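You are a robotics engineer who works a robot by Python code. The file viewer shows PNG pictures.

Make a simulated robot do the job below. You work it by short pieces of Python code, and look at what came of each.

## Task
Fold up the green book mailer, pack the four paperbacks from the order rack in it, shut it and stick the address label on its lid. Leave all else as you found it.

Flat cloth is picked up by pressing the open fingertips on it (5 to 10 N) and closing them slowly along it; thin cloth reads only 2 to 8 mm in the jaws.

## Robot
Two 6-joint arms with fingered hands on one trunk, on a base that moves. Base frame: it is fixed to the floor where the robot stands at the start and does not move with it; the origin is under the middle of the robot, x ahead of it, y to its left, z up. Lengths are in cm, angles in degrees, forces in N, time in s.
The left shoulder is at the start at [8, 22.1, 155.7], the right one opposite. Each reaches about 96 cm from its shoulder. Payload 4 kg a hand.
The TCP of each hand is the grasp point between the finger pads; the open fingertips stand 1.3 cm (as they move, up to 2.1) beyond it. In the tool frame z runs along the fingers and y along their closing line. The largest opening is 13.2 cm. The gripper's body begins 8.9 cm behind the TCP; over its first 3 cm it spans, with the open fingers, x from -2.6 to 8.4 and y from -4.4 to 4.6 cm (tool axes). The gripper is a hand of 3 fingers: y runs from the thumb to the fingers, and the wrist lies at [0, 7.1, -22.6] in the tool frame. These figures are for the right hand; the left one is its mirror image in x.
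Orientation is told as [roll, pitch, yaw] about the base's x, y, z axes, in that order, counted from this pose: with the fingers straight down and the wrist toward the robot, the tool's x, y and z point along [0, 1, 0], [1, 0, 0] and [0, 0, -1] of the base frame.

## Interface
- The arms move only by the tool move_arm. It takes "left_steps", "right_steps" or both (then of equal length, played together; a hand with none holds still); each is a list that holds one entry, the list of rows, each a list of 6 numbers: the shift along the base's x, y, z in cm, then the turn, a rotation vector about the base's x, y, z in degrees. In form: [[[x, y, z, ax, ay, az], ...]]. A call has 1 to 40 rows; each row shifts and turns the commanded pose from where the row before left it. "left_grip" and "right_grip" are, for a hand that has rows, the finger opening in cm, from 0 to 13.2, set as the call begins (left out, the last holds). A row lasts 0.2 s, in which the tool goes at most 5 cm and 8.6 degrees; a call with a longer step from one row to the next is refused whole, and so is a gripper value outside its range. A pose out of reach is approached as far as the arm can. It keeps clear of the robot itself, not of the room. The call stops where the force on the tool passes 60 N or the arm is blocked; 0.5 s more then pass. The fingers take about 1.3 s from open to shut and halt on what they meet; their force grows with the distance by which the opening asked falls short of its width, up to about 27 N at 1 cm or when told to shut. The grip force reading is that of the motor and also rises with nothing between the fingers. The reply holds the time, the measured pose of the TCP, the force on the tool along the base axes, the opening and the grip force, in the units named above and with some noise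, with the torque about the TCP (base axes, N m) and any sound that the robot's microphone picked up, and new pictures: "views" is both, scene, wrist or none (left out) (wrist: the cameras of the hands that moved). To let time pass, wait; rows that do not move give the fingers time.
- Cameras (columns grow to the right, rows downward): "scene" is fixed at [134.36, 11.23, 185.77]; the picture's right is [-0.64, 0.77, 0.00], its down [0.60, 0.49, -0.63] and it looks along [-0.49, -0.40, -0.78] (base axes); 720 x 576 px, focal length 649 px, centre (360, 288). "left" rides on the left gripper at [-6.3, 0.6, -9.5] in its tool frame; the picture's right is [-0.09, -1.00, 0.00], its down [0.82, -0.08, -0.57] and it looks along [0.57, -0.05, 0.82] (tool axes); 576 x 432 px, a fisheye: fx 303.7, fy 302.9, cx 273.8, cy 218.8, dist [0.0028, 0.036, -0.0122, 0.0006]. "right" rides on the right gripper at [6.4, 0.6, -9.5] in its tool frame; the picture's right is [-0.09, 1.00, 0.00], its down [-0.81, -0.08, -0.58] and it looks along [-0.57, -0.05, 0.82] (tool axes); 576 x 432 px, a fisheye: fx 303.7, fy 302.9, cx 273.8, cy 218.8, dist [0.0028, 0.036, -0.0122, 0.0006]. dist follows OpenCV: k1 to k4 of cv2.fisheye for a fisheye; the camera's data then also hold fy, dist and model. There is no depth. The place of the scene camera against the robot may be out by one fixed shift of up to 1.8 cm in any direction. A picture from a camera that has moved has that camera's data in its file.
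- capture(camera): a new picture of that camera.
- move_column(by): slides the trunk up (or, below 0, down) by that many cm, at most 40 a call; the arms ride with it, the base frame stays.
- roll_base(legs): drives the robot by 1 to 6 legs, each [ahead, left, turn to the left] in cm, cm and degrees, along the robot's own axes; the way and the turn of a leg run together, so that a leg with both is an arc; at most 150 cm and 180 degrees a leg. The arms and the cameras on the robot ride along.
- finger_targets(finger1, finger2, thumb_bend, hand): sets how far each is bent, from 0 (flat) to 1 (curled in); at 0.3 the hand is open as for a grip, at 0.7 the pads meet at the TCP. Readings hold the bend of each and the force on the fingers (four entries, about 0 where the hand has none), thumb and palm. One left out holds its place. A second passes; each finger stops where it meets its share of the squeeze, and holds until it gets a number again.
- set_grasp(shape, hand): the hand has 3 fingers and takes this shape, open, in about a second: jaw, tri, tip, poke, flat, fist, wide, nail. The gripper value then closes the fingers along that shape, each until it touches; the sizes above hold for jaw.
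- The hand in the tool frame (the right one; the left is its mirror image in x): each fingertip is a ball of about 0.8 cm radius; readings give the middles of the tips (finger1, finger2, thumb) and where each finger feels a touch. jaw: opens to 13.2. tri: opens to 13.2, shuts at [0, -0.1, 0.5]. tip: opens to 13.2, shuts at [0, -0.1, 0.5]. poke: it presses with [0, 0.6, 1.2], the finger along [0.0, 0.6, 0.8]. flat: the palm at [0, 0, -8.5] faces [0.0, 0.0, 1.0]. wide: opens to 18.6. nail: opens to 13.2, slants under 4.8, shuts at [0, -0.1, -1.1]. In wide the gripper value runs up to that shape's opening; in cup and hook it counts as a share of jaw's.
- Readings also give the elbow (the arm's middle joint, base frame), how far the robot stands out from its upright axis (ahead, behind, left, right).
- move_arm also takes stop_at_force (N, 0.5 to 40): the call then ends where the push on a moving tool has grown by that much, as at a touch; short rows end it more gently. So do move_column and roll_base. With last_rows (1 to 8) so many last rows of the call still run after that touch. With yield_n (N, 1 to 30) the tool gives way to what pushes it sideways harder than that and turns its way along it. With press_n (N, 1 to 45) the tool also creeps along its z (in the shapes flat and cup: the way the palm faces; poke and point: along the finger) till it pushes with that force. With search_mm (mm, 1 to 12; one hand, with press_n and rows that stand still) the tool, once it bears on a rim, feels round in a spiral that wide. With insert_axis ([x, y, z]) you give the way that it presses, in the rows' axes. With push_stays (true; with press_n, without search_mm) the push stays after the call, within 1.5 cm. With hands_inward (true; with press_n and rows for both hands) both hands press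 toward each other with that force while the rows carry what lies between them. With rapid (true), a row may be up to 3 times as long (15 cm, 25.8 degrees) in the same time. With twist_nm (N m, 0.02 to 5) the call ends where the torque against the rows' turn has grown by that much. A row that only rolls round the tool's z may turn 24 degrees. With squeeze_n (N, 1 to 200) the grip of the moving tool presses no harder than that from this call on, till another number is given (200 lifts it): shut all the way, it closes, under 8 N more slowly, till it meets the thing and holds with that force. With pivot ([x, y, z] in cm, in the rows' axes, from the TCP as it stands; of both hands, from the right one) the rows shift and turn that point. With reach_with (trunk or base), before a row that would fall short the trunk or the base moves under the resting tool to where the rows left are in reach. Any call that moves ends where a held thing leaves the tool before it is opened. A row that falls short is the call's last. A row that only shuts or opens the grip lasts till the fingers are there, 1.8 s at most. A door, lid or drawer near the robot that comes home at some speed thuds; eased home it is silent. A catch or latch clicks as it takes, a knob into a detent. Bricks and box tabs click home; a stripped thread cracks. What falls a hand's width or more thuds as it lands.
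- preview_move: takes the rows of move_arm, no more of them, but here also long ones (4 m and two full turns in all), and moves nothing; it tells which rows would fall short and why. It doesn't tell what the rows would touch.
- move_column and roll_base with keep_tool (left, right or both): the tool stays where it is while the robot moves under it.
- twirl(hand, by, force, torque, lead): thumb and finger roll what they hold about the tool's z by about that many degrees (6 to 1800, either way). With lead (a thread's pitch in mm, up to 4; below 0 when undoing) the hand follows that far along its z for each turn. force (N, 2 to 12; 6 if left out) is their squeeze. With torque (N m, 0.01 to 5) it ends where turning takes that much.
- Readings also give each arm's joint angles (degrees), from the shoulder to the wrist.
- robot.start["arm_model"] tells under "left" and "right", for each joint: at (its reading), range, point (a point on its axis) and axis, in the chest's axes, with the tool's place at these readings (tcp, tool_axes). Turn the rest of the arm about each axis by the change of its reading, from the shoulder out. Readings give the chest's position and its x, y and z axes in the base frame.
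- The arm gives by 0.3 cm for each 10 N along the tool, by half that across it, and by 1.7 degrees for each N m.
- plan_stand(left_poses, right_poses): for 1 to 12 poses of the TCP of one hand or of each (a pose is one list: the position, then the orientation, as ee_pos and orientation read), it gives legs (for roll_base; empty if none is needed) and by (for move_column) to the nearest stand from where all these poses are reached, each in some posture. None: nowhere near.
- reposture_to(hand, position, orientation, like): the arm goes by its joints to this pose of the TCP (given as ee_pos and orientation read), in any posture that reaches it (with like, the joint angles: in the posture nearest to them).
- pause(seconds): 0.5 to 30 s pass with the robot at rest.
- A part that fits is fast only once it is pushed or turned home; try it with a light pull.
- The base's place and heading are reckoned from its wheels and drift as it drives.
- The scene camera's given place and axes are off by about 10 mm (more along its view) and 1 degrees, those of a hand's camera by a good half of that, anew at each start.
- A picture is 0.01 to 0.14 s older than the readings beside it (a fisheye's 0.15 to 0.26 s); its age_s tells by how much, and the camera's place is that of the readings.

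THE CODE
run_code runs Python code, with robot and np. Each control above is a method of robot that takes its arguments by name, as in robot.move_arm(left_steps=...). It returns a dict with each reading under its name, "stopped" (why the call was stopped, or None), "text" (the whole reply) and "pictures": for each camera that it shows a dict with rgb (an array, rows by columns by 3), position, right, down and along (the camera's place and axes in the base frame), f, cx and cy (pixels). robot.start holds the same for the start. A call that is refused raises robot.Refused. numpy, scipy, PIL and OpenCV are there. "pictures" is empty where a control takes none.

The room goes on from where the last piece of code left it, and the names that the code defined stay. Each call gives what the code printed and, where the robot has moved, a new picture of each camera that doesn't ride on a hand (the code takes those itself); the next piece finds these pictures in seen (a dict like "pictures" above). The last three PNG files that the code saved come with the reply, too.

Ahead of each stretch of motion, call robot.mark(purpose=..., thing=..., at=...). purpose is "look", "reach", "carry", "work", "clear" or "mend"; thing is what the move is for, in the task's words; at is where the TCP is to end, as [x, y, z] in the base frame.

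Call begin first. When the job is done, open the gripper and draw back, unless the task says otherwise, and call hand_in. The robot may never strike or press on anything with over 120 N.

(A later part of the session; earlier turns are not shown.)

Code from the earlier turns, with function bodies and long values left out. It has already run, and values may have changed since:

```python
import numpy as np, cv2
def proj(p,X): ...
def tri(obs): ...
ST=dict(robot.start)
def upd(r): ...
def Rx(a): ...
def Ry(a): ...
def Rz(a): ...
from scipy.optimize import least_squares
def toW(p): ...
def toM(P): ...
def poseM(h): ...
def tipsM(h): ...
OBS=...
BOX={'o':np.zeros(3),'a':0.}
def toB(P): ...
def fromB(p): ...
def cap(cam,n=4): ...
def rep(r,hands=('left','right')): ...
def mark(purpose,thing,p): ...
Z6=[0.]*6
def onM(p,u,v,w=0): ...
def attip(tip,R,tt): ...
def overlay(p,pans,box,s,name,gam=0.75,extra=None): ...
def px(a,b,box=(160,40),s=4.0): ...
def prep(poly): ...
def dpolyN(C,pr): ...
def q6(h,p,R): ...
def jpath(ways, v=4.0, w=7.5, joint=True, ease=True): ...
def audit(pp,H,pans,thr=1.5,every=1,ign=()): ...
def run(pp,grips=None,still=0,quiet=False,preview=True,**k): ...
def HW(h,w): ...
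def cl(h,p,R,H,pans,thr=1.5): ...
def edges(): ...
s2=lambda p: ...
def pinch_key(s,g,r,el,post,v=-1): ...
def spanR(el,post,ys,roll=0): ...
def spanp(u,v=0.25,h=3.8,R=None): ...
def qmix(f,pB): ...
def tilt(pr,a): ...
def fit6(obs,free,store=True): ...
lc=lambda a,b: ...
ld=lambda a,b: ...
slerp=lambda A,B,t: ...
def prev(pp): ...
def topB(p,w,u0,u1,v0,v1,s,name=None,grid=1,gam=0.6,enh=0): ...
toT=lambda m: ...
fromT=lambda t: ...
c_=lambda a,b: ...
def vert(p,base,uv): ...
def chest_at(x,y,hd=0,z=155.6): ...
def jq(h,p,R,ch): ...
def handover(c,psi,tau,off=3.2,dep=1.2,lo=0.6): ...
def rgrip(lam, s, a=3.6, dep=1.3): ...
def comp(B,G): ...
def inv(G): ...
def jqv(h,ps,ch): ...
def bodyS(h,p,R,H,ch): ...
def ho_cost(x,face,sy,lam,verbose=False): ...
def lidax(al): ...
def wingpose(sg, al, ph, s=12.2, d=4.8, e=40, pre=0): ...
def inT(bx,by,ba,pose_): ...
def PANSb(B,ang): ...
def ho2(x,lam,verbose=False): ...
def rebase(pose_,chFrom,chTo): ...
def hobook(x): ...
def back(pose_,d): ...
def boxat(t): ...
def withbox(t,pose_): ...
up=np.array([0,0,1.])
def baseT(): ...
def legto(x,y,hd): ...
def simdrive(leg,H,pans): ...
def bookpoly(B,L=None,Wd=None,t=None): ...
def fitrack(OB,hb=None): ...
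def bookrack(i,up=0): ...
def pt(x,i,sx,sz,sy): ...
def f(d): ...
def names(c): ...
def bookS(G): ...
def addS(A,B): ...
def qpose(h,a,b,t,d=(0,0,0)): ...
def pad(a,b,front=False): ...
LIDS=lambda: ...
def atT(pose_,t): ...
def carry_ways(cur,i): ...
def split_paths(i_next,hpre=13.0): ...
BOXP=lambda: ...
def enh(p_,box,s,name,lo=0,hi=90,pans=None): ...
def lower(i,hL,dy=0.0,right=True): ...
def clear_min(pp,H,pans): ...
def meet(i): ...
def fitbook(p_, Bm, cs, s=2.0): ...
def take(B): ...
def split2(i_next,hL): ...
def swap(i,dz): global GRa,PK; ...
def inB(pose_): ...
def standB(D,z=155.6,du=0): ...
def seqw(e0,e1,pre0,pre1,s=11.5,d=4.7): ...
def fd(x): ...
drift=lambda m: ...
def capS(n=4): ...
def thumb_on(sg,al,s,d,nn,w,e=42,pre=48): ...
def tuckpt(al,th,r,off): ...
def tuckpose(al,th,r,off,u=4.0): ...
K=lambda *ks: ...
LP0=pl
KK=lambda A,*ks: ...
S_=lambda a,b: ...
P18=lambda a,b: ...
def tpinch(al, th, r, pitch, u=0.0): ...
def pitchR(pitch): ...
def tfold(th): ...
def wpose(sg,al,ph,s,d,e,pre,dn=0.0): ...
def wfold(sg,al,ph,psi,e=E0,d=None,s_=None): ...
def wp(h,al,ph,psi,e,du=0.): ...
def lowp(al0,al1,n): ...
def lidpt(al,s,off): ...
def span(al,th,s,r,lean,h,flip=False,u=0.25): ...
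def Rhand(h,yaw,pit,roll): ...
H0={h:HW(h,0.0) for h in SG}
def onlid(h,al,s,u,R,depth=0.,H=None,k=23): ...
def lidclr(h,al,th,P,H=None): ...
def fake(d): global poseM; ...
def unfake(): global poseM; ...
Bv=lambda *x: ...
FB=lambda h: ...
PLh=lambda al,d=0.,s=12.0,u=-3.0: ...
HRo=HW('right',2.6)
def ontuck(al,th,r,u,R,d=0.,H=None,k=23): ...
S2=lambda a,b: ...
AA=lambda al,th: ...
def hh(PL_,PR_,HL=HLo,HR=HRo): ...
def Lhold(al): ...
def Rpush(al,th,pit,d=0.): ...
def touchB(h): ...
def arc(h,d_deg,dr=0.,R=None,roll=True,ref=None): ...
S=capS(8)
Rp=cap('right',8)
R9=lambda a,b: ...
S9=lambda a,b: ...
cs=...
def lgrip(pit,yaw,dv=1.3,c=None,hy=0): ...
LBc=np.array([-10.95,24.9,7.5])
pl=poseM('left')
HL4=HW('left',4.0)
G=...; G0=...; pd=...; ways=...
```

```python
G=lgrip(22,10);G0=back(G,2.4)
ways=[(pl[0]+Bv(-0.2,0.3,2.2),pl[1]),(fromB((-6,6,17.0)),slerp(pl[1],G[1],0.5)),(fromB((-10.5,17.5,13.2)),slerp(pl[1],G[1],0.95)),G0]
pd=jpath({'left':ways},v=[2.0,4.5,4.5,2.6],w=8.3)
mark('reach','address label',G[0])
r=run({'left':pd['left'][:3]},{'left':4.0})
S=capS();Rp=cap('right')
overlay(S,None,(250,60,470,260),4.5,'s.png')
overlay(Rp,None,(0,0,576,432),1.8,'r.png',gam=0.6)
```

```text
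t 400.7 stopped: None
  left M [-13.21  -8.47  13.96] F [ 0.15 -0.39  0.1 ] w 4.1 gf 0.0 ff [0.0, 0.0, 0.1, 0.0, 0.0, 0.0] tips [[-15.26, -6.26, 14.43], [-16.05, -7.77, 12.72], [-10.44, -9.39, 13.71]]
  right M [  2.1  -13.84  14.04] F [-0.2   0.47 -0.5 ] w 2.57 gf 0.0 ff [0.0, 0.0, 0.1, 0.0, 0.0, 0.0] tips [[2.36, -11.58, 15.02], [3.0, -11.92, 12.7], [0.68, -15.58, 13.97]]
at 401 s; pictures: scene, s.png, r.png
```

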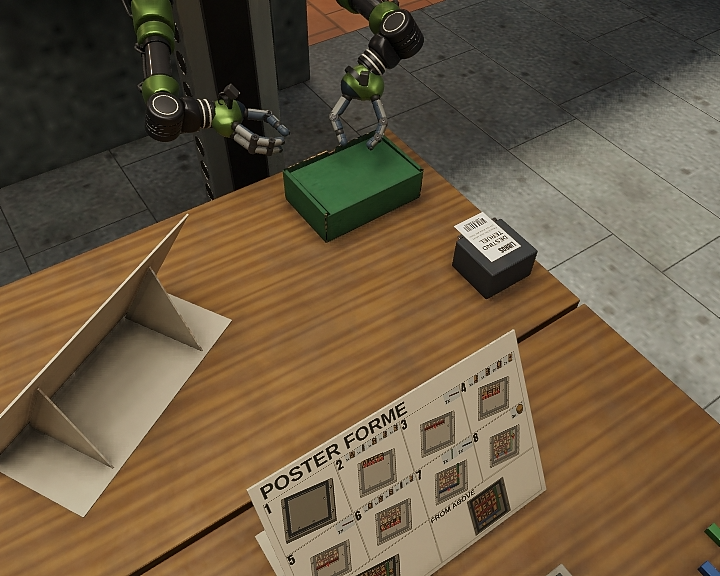

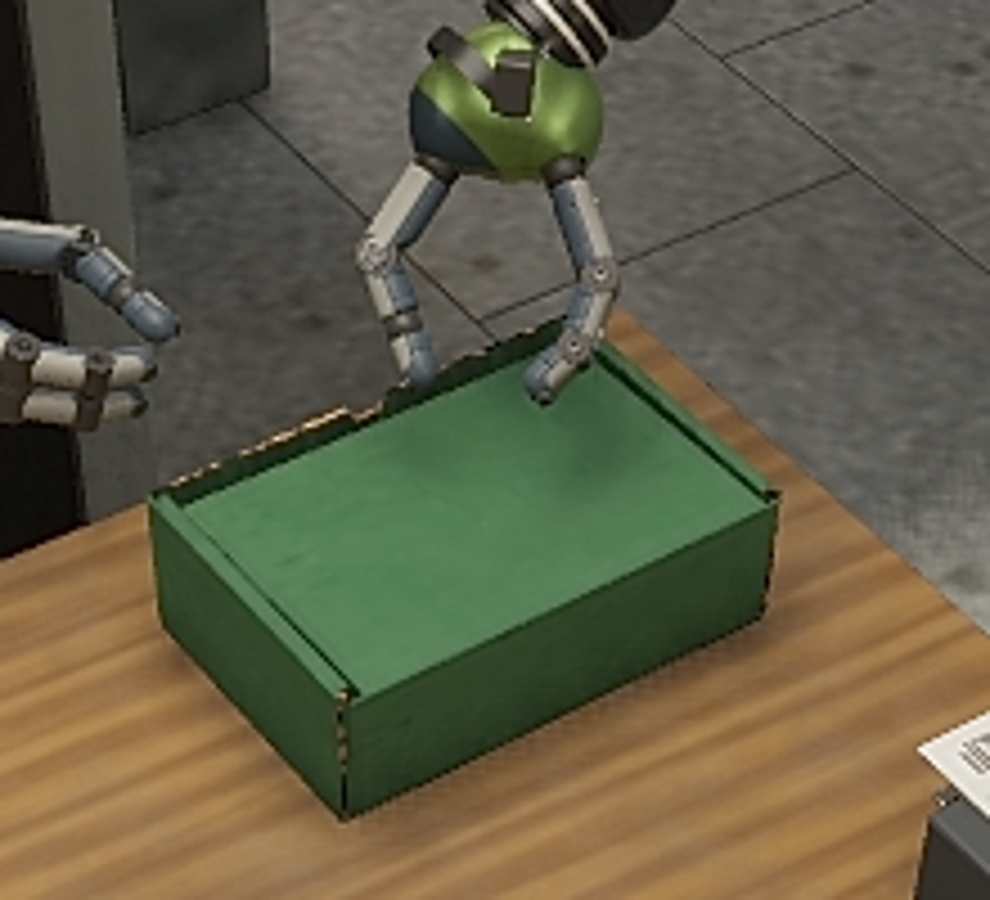

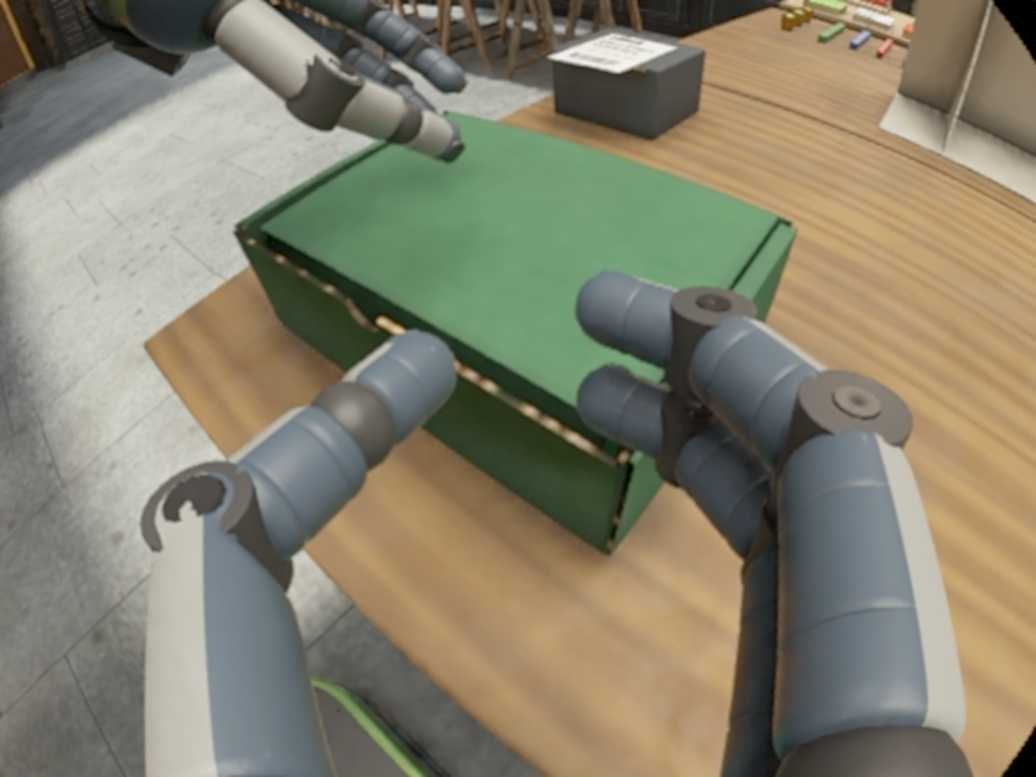

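```python
r=run({'left':pd['left'][3:]})
S=capS();Lp=cap('left');Rp=cap('right')
LBq=np.array([fromB(x) for x in [(-7.15,24.85,7.5),(-14.8,24.95,7.5),(-14.5,36.45,7.5),(-6.85,36.35,7.5)]])
overlay(S,None,(280,60,550,305),3.6,'s.png')
overlay(Lp,{'l':LBq},(0,0,576,432),1.8,'l.png')
overlay(Rp,None,(200,0,450,150),4,'r.png')
print(toB(poseM('left')[0]),[toB(t).round(2).tolist() for t in tipsM('left')])
```

```text
t 403.8 stopped: None
  left M [-29.83  12.61   8.34] F [-0.5   0.02  0.  ] w 4.1 gf 0.1 ff [0.0, 0.1, 0.0, 0.1, 0.1, 0.0] tips [[-29.0, 14.24, 10.78], [-31.39, 13.87, 10.7], [-29.58, 11.91, 5.51]]
  right M [  2.1  -13.85  14.04] F [ 0.34 -0.49 -0.1 ] w 2.57 gf 0.0 ff [0.1, 0.0, 0.1, 0.1, 0.0, 0.0] tips [[2.36, -11.59, 15.02], [3.0, -11.94, 12.7], [0.67, -15.59, 13.97]]
[-11.37  23.6    8.31] [[-10.08, 24.9, 10.75], [-12.47, 25.28, 10.67], [-11.34, 22.86, 5.48]]
at 404 s; pictures: scene, s.png, l.png, r.png
```

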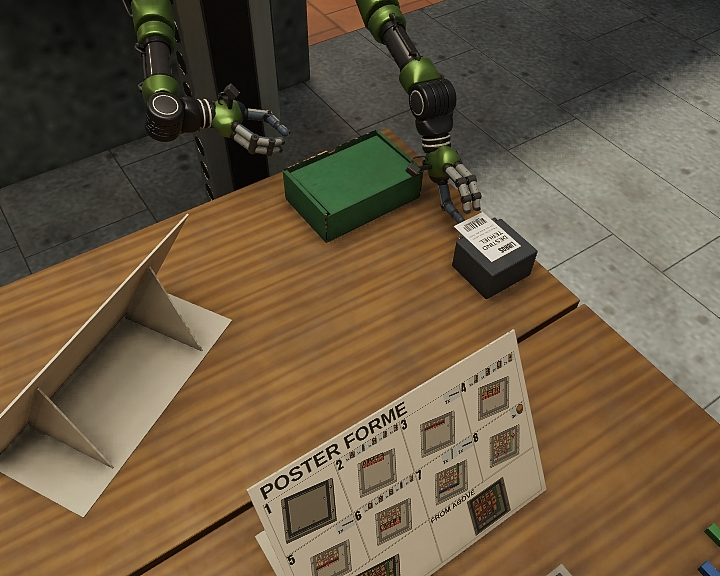

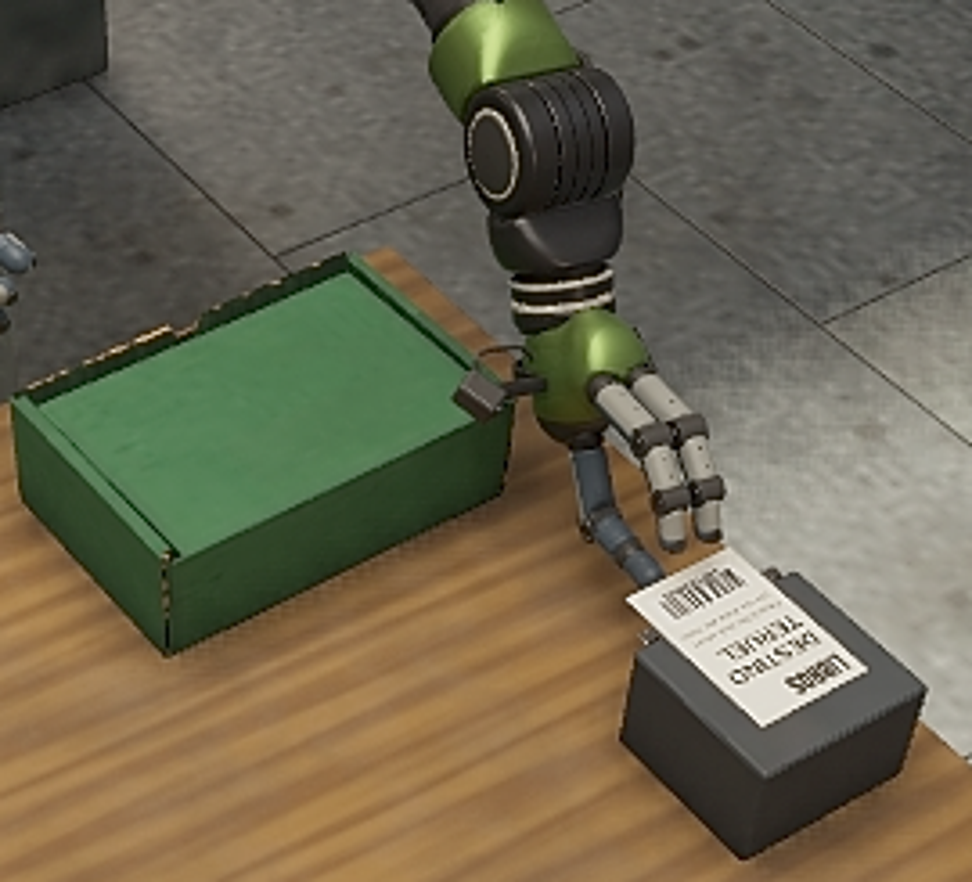

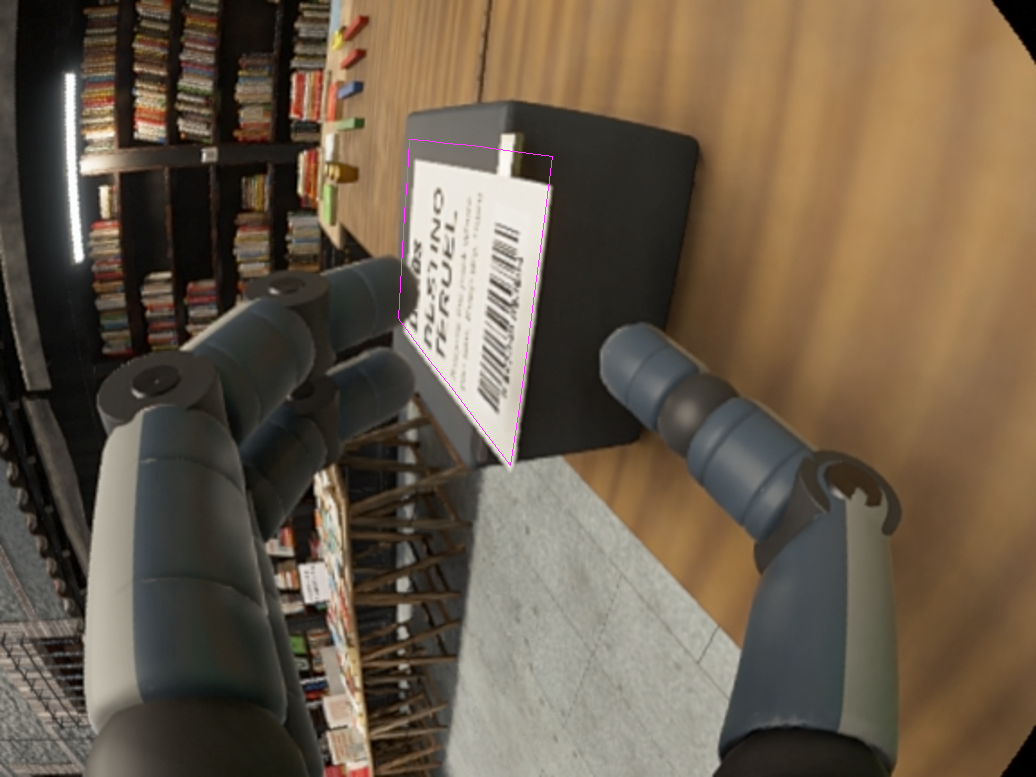

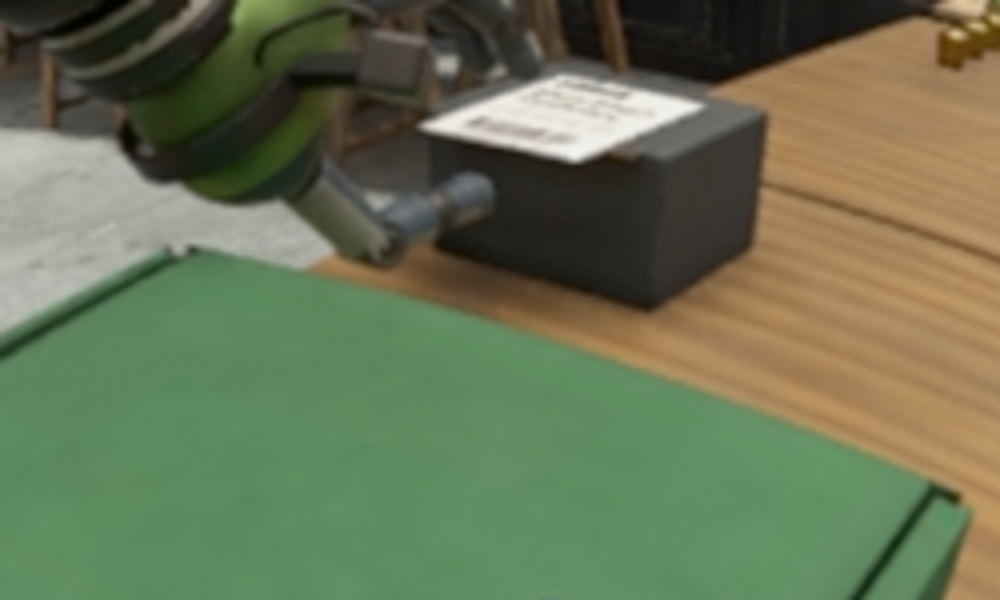

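```python
LW2,LLn=3.8,11.4
def labpts(x): return np.array([np.array(x[:3])+Rz(x[3])@Rx(x[4] if len(x)>4 else 0)@np.array(c) for c in [(LW2,0,0),(-LW2,0,0),(-LW2,LLn,0),(LW2,LLn,0)]])
ob=[P18(549,185),P18(513,470),P18(405,325),P18(415,160)]
f_=lambda x:np.concatenate([proj(Lp,toW(fromB(c)))-np.array(o) for c,o in zip(labpts(x),ob)])
s_=least_squares(f_,[-11,25,7.5,0]);print(s_.x.round(2),s_.fun.round(1));LX=s_.x.copy()
print(toB(onM(Lp,*P18(521,135),7.45)),toB(onM(Lp,*P18(503,135),7.45)))
G=lgrip(22,10,1.35,c=LX[:3]);Hc=H0['left'];C=G[0]+Hc[0]@G[1].T
print([toB(C[k]).round(2).tolist() for k in(11,23,35)]);C=G[0]+HL4[0]@G[1].T;print([toB(C[k]).round(2).tolist() for k in(11,23,35)])
```

```text
[-11.61  25.59   7.07  -1.06] [ 1.   0.4 -0.9 -1.1 -0.6  2.1  0.  -1.2]
[-6.69 26.61  7.42] [-6.7  27.64  7.42]
[[-10.42, 27.09, 7.87], [-12.78, 27.48, 7.71], [-11.62, 26.58, 6.3]]
[[-10.4, 27.97, 9.67], [-12.76, 28.35, 9.52], [-11.59, 25.95, 4.39]]
at 404 s; pictures: none, as the robot has not moved
```

```python
G=lgrip(22,10,1.45,c=LX[:3]+np.array([0,0,0.08]));pl=poseM('left')
r=run({'left':[(pl[0]+(G[0]-pl[0])*t,G[1]) for t in (0.45,0.85,1.0)]},quiet=True)
r=upd(robot.move_arm(left_steps=[[Z6]],left_grip=0,squeeze_n=8));rep(r,('left',))
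S=capS();Lp=cap('left');Rp=cap('right')
overlay(S,None,(400,140,550,305),6,'s.png')
overlay(Lp,None,(0,0,576,432),1.8,'l.png')
overlay(Rp,None,(200,0,450,150),4,'r.png')
print(toB(poseM('left')[0]),[toB(t).round(2).tolist() for t in tipsM('left')],touchB('left'))
```

```text
t 407.3 stopped: None
  left M [-31.    15.49   7.29] F [-0.74 -0.51  1.  ] w 0.15 gf 8.1 ff [2.7, 2.9, 0.0, 0.0, 5.6, 0.0] tips [[-30.02, 16.38, 7.93], [-32.34, 16.1, 7.81], [-30.91, 15.44, 6.47]]
  > left_touch: [[-1.04, 0.29, 0.71], [1.2, 0.31, 0.76], [0.01, -0.05, 0.42]]
[-11.59  26.7    7.26] [[-10.39, 27.25, 7.9], [-12.68, 27.69, 7.78], [-11.52, 26.63, 6.44]] [[-10.45, 27.29, 7.34], [-12.64, 27.71, 7.2], [-11.53, 27.07, 7.06]]
at 407 s; pictures: scene, s.png, l.png, r.png
```

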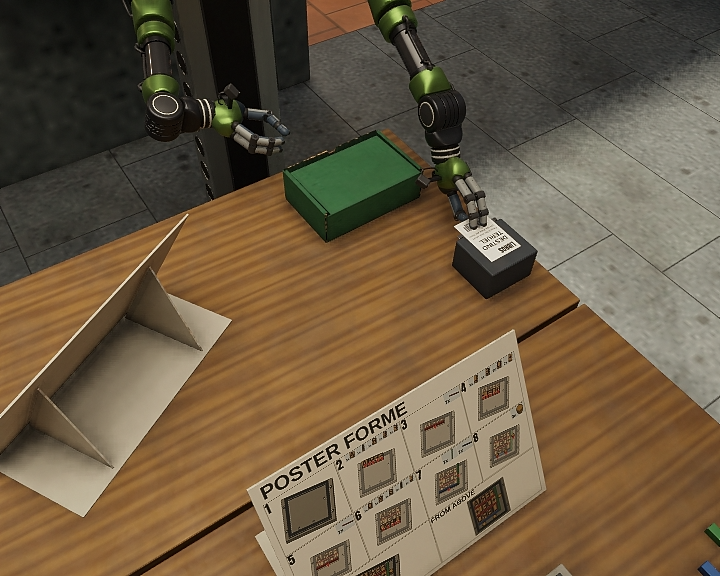

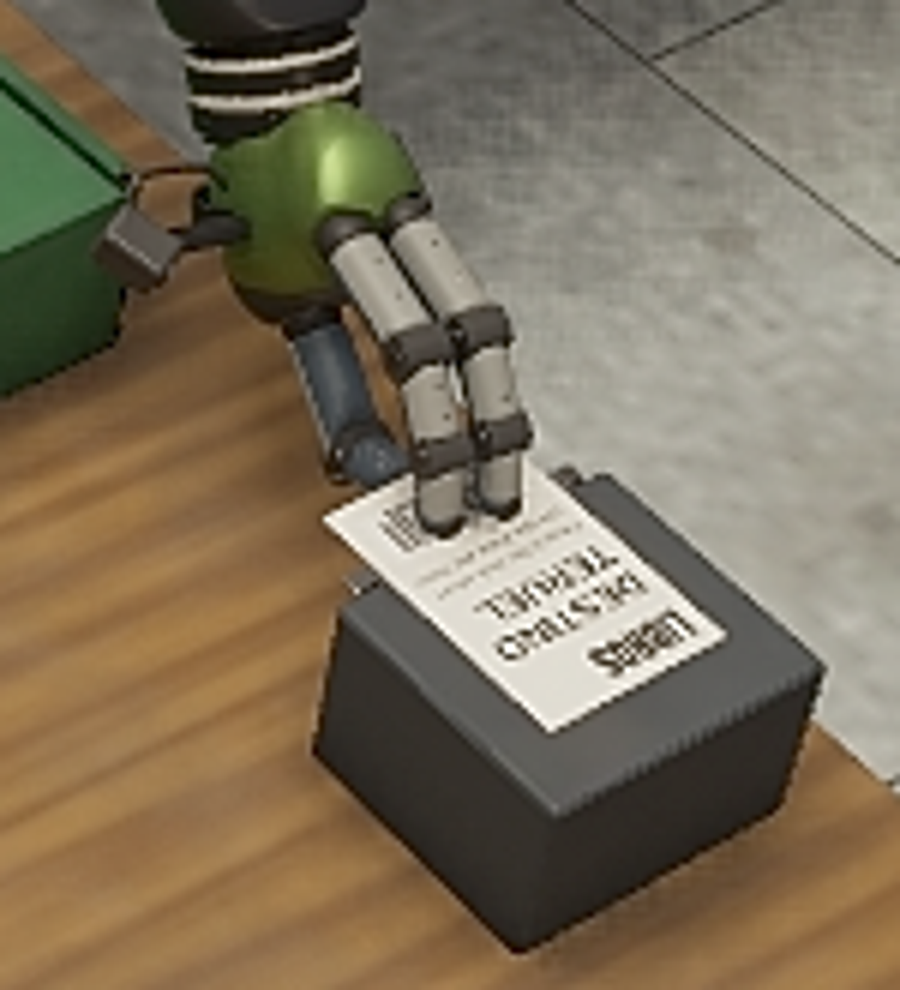

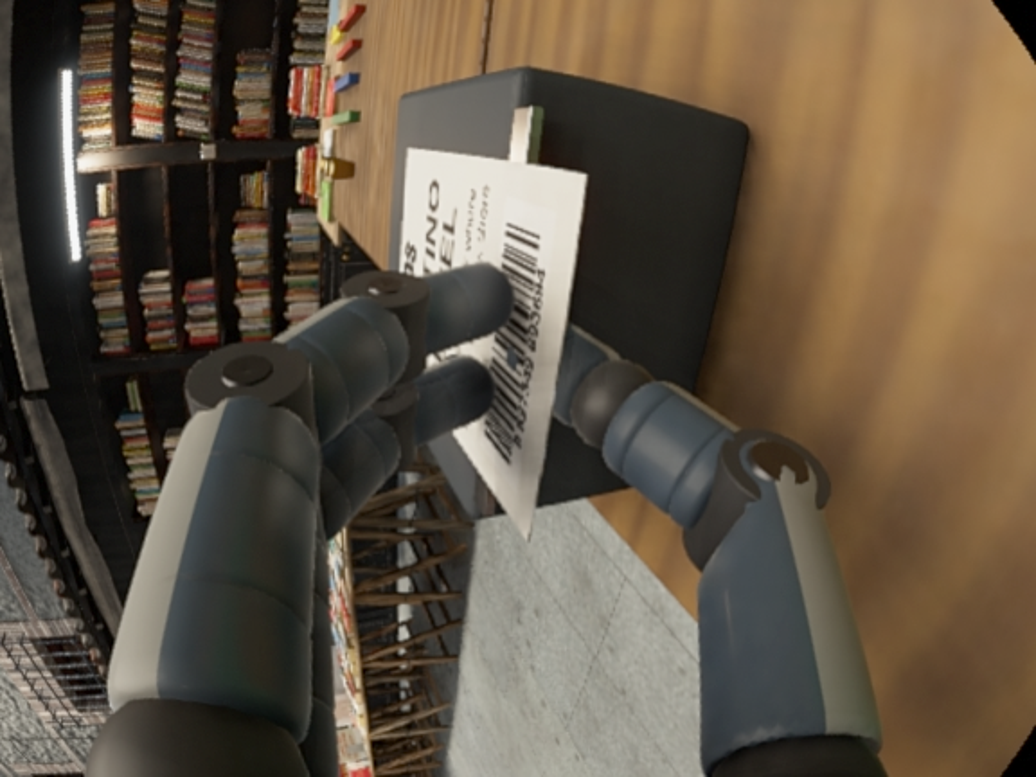

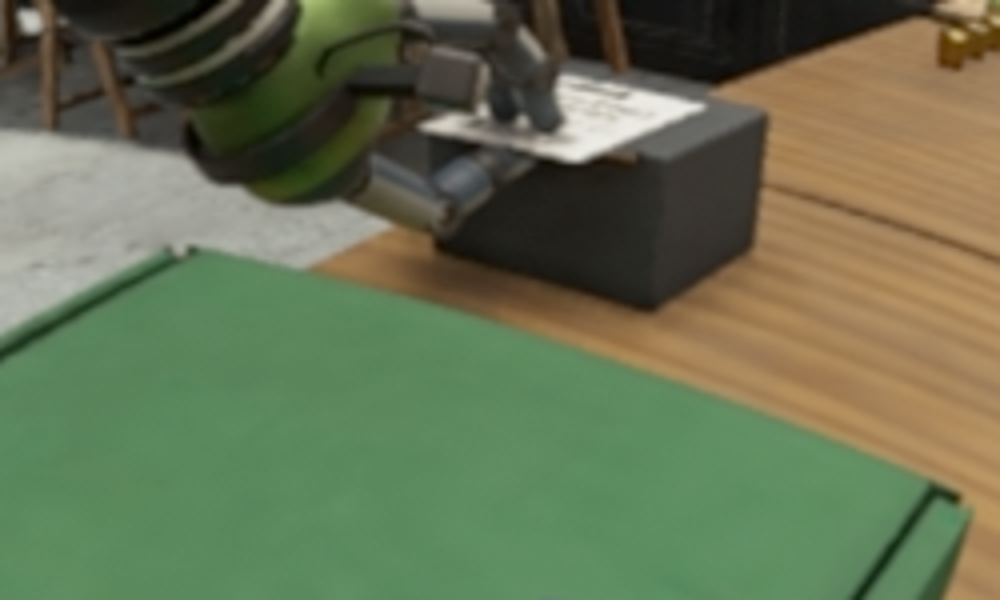

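```python
pl=poseM('left')
pe={'left':[(pl[0]+Bv(0,-a,b),pl[1]) for a,b in ((0.2,0.25),(0.5,0.7),(0.9,1.3),(1.4,2.2),(2.0,3.3),(2.6,4.5),(3.2,5.6))]}
mark('carry','address label',fromB((0,-4.5,12)))
r=run(pe,stop_at_force=10)
S=capS();Lp=cap('left');Rp=cap('right')
overlay(S,None,(400,120,550,305),5,'s.png')
overlay(Lp,None,(0,0,576,432),1.8,'l.png')
overlay(Rp,None,(200,0,450,150),4,'r.png')
print(toB(poseM('left')[0]),[toB(t).round(2).tolist() for t in tipsM('left')],touchB('left'))
```

```text
t 410.4 stopped: None
  left M [-30.1   12.3   13.11] F [ 0.22  0.03 -0.1 ] w 0.11 gf 7.8 ff [2.5, 2.6, 0.0, 0.1, 5.1, 0.1] tips [[-29.04, 13.19, 13.64], [-31.4, 12.72, 13.57], [-30.12, 12.4, 12.43]]
  right M [  2.1  -13.87  14.05] F [-0.41 -0.29 -0.5 ] w 2.57 gf 0.0 ff [0.1, 0.0, 0.0, 0.0, 0.0, 0.0] tips [[2.36, -11.62, 15.03], [3.0, -11.96, 12.71], [0.68, -15.61, 13.98]]
  > left_touch: [[-1.13, 0.11, 0.37], [1.29, 0.12, 0.32], [-0.03, -0.01, 0.26]]
[-11.72  23.39  13.08] [[-10.44, 23.91, 13.61], [-12.83, 24.19, 13.54], [-11.7, 23.49, 12.4]] [[-10.55, 23.59, 13.12], [-12.94, 23.94, 13.0], [-11.65, 23.62, 12.98]]
at 410 s; pictures: scene, s.png, l.png, r.png
```

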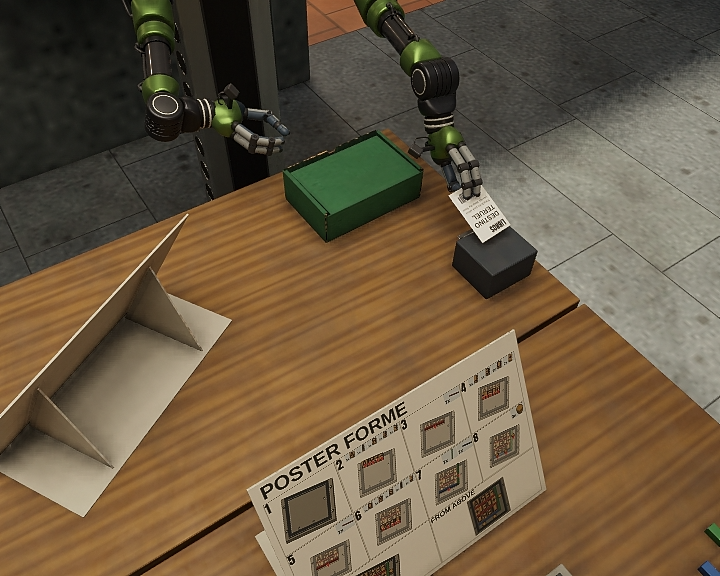

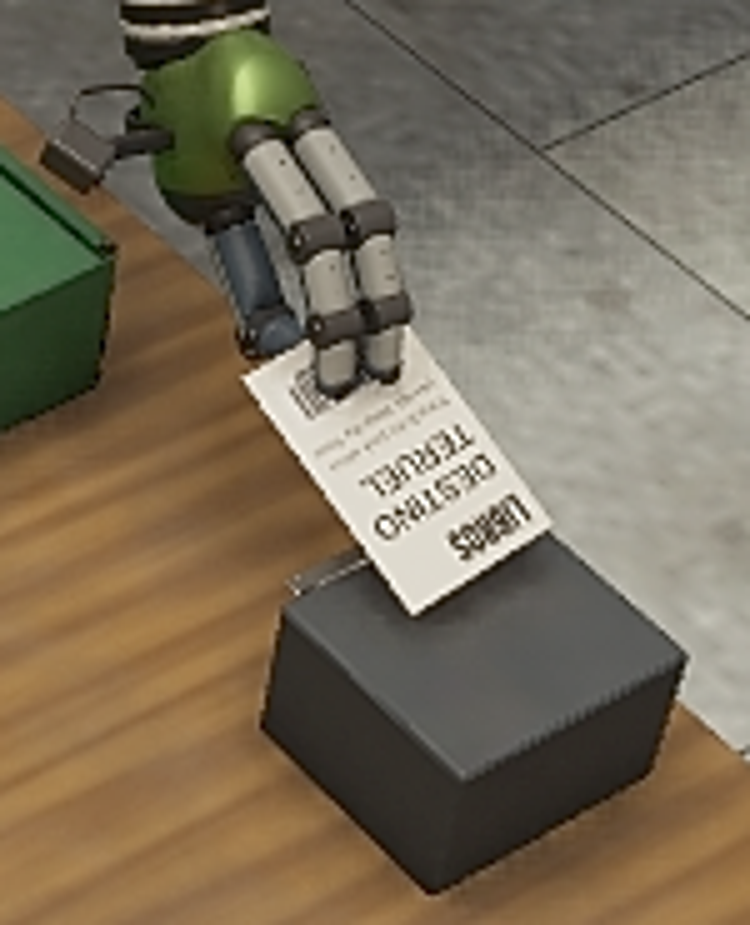

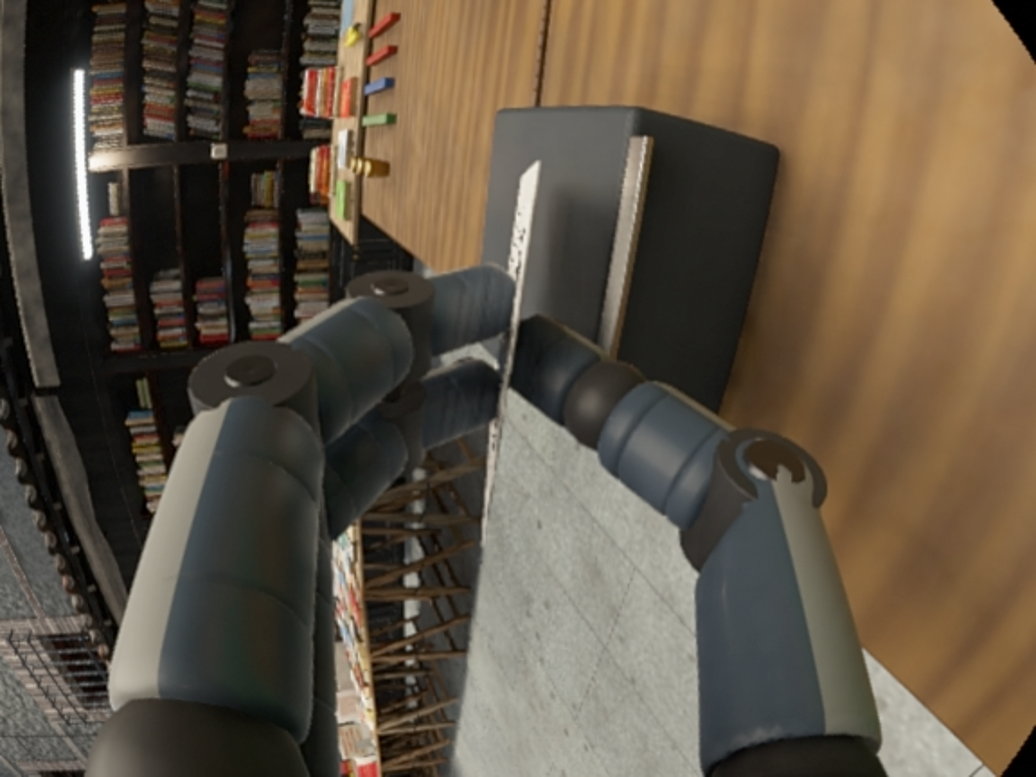

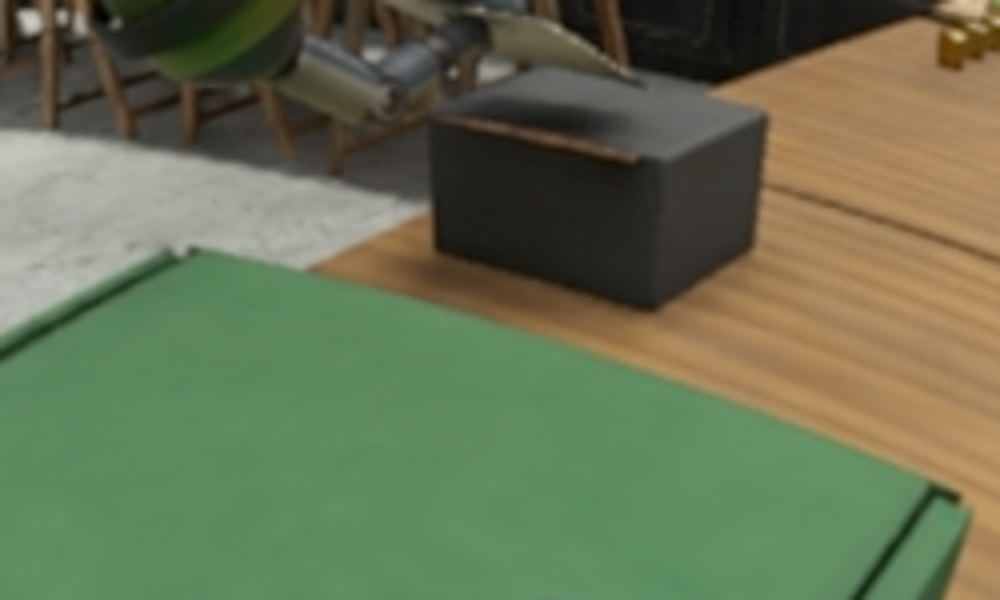

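```python
S5=lambda a,b:px(a,b,(400,120),5)
def labpts(x): return np.array([np.array(x[:3])+Rz(x[3])@Rx(x[4])@Ry(x[5])@np.array(c) for c in [(LW2,0,0),(-LW2,0,0),(-LW2,LLn,0),(LW2,LLn,0)]])
tc=np.array(touchB('left'))
def f_(x):
    P=labpts(x[:6]);o=[]
    for k,p_ in ((0,(540,160)),(3,(521,178)),(1,(482,541))): o+=list((proj(Lp,toW(fromB(P[k])))-np.array(P18(*p_)))/1.0)
    for k,p_ in ((0,(242,376)),(2,(552,524)),(3,(413,616))): o+=list((proj(S,toW(fromB(P[k]+x[6:9])))-np.array(S5(*p_)))/0.4)
    n=Rz(x[3])@Rx(x[4])@Ry(x[5])@up;o+=list((tc-x[:3])@n/0.1)
    o+=list((x[6:9]-np.array([1.1,-0.55,0.4]))/0.2)
    return np.array(o)
s_=least_squares(f_,[-11.7,22.3,13.5,-1,-22,0,1,-0.5,0.4]);print(s_.x.round(2),s_.fun.round(1))
pl=poseM('left');x=s_.x
LABt=(pl[1].T@(fromB(x[:3])-pl[0]),pl[1].T@Rz(BOX['a'])@Rz(x[3])@Rx(x[4])@Ry(x[5]));print(LABt[0],LABt[1].round(2))
def labW(P):
    o=P[0]+P[1]@LABt[0];R=P[1]@LABt[1];return np.array([o+R@np.array(c) for c in [(LW2,0,0),(-LW2,0,0),(-LW2,LLn,0),(LW2,LLn,0)]])
def labpose(far,pit,yaw=0):
    Rl=Rz(BOX['a']+yaw)@Rx(-pit);o=fromB(far)-Rl@np.array([0,LLn,0]);R=Rl@LABt[1].T;return o-R@LABt[0],R
for pit in (14,16,18,20):
    P=labpose((0.8,6.3,8.15),pit);print(pit,toB(P[0]).round(1),cl('left',*P,H0['left'],BOXP(),3.0)[:3],cl('left',*P,HW('left',1.2),BOXP(),3.0)[2])
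```

```text
[-11.41  22.19  13.85   3.99 -24.89   3.48   1.05  -0.07   0.12] [-0.1  0.7  0.8 -0.1  0.9 -0.8 -0.7  0.5  0.3 -0.6 -0.2 -0.7 -0.4 -0.8 -1.9 -0.2  2.4 -1.4]
[-0.55  0.27 -1.32] [[-0.97  0.24 -0.02]
 [-0.03 -0.06  1.  ]
 [ 0.24  0.97  0.06]]
14 [ 0.6 -3.4 10.4] (array([-39., -14.,  91., -22., -42.,  42.]), True, {'F': -1.0, 'lid': -0.9, 'T': -0.9}) {'F': -1.2, 'lid': -1.0, 'T': -0.9}
16 [ 0.6 -3.3 10.7] (array([-38., -14.,  93., -19., -45.,  39.]), True, {'F': -1.0, 'lid': -0.4, 'T': -0.4}) {'F': -1.2, 'lid': -0.8, 'T': -0.8}
18 [ 0.6 -3.2 11. ] (array([-37., -14.,  95., -16., -48.,  36.]), True, {'F': -0.7, 'lid': 0.1, 'T': 0.1}) {'F': -1.1, 'lid': -0.3, 'T': -0.3}
20 [ 0.6 -3.1 11.4] (array([-37., -13.,  96., -14., -51.,  34.]), True, {'F': -0.2, 'lid': 0.5, 'T': 0.5}) {'F': -0.6, 'lid': 0.1, 'T': 0.1}
at 410 s; pictures: none, as the robot has not moved
```

```python
FAR=np.array([0.6,6.2,8.13]);PIT=23.5
PLc=labpose(FAR,PIT);print(toB(PLc[0]).round(1),cl('left',*PLc,H0['left'],BOXP(),3.0)[:3],cl('left',*PLc,HW('left',1.4),BOXP(),3.0)[2])
def onlab(d,u,R,pit=PIT,off=0.,H=None,k=23,far=None):
    H=H or H0['right'];t=np.radians(pit);C=H[0]@R.T
    c=(FAR if far is None else far)+np.array([u,0,0])+d*np.array([0,-np.cos(t),np.sin(t)])+(0.72+off)*np.array([0,np.sin(t),np.cos(t)]);return inB((c-C[k],R))
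lq=labW(PLc)
for yaw in (45,60,75):
  for pit in (40,50):
    for roll in (-15,-30):
        R=Rhand('right',yaw,pit,roll);P=onlab(1.3,0.5,R);C=P[0]+H0['right'][0]@P[1].T;d=dpolyN(C,prep(lq))-H0['right'][1];d2=C[:,2]-8.15-H0['right'][1]
        print(yaw,pit,roll,q6('right',*P).round(),np.delete(d-d[23],[22,23]).min().round(2),np.delete(d2-d2[23],[22,23]).min().round(2),hh(PLc,P,H0['left'],H0['right'])[:3])
```

```text
[ 0.4 -3.  11.9] (array([-35., -13.,  99.,  -9., -56.,  31.]), True, {'F': 0.7, 'lid': 1.2, 'T': 1.2}) {'F': 0.2, 'lid': 0.9, 'T': 0.9}
45 40 -15 [ -7.  10.  70.  70. -80.  31.] 0.6 0.72 (1.6, 8, 25)
45 40 -30 [ -6.   9.  70.  78. -74.  39.] 0.26 0.46 (2.6, 8, 25)
45 50 -15 [ -9.  12.  72.  62. -82.  43.] 0.88 0.98 (2.2, 23, 28)
45 50 -30 [ -8.  11.  72.  69. -75.  52.] 0.57 0.76 (3.4, 8, 36)
60 40 -15 [ -4.  19.  58.  67. -94.  22.] 0.82 0.72 (1.8, 11, 28)
60 40 -30 [ -3.  18.  57.  75. -90.  31.] 0.48 0.46 (2.8, 23, 28)
60 50 -15 [ -7.  20.  62.  60. -95.  32.] 0.79 0.98 (2.1, 23, 28)
60 50 -30 [ -6.  18.  62.  67. -89.  43.] 0.78 0.76 (3.2, 23, 28)
75 40 -15 [  -4.   30.   40.   60. -105.    9.] 0.78 0.72 (1.9, 11, 28)
75 40 -30 [  -3.   30.   37.   69. -102.   20.] 0.7 0.46 (2.9, 11, 28)
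75 50 -15 [  -7.   29.   47.   55. -105.   20.] 0.63 0.98 (2.2, 11, 28)
75 50 -30 [  -6.   28.   46.   63. -101.   31.] 0.99 0.76 (3.2, 23, 28)
at 410 s; pictures: none, as the robot has not moved
```

```python
RRp=Rhand('right',55,50,-30)
PRh=onlab(1.3,1.0,RRp,off=2.2)
PLh_=(PLc[0]+up*1.0,PLc[1]);pl=poseM('left');pr=poseM('right')
wl=[(fromB((-9.5,17,16.0)),slerp(pl[1],PLc[1],0.2)),(fromB((-4,5,16.3)),slerp(pl[1],PLc[1],0.7)),(PLc[0]+Bv(-0.4,0.8,2.8),PLc[1]),PLh_]
wr=[(fromB((16,-7,15.5)),slerp(pr[1],PRh[1],0.2)),(fromB((16,2,16)),slerp(pr[1],PRh[1],0.65)),(PRh[0]+Bv(5,0.8,2.0),PRh[1]),PRh]
pf=jpath({'left':wl,'right':wr},v=[3.5,4.2,3.5,2.0],w=7.5)
ob_=OBS.pop('label',None) if 'label' in OBS else ob_
audit(pf,H0,BOXP(),thr=2.2);print(prev(pf))
for a,b in zip(pf['left'],pf['right']):
    q=labW(a);C=b[0]+H0['right'][0]@b[1].T;print(np.round(q[:,2].min(),1),np.round((dpolyN(C,prep(q))-H0['right'][1]).min(),1),end=' | ')
```

```text
left 13 rows ok True qmin [-35. -13.  69.  -9. -64.  -1.] qmax [ -7.  17. 104.   4. -57.  30.]
right 13 rows ok True qmin [  -6.  -15.   68.   67. -108.   -4.] qmax [ 24.  17.  92.  74. -87.  49.]
  12  L{'F': 1.7, 'lid': 2.2, 'T': 2.2}
every row is in reach
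9.8 35.2 | 11.1 32.1 | 12.2 28.3 | 12.9 23.6 | 13.1 18.9 | 12.4 14.5 | 11.4 10.9 | 10.9 7.3 | 10.8 4.3 | 11.0 1.8 | 10.9 0.6 | 10.0 0.7 | 9.2 1.2 |
at 410 s; pictures: scene
```

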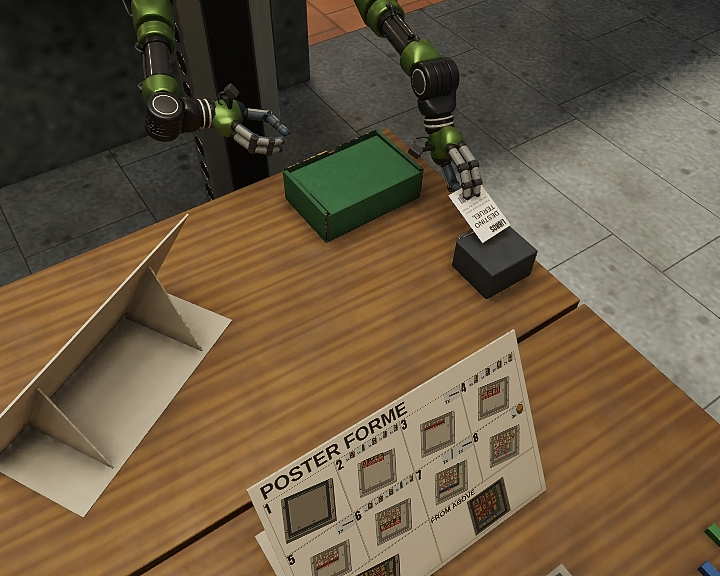

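```python
PRh=onlab(1.3,1.0,RRp,off=2.9)
wr=[(fromB((16,-7,15.5)),slerp(pr[1],PRh[1],0.2)),(fromB((16.5,2,16.5)),slerp(pr[1],PRh[1],0.65)),(PRh[0]+Bv(5.5,0.8,2.4),PRh[1]),PRh]
pf=jpath({'left':wl,'right':wr},v=[3.5,4.2,3.5,2.0],w=7.5)
mark('carry','address label',PLc[0])
r=run(pf,{'right':0.3})
S=capS();Lp=cap('left');Rp=cap('right')
overlay(S,{'l':labW(poseM('left')),**K('lid')},(250,60,470,260),4.5,'s.png')
overlay(Lp,None,(0,0,576,432),1.8,'l.png')
overlay(Rp,{'l':labW(poseM('left')),**K('lid')},(0,0,576,432),1.8,'r.png')
print([toB(x).round(2).tolist() for x in labW(poseM('left'))])
```

```text
t 413.4 stopped: None
  left M [-10.56  -9.19  12.8 ] F [-0.43  0.8  -0.5 ] w 0.01 gf 7.8 ff [3.0, 2.4, 0.0, 0.0, 5.2, 0.0] tips [[-9.42, -8.46, 13.36], [-11.9, -8.7, 13.25], [-10.53, -9.07, 12.12]]
  right M [-12.9    0.39  13.29] F [-0.19 -0.25  0.  ] w 0.31 gf 0.1 ff [0.0, 0.0, 0.0, 0.0, 0.1, 0.0] tips [[-13.21, 1.98, 13.31], [-12.06, 0.37, 11.95], [-13.89, -0.33, 13.29]]
  > left_touch: [[-1.12, -0.02, 0.41], [1.25, 0.21, 0.41], [0.03, 0.08, 0.4]]
[[4.28, -4.31, 13.53], [-3.32, -4.29, 13.53], [-3.3, 6.14, 8.92], [4.3, 6.12, 8.92]]
at 413 s; pictures: scene, s.png, l.png, r.png
```

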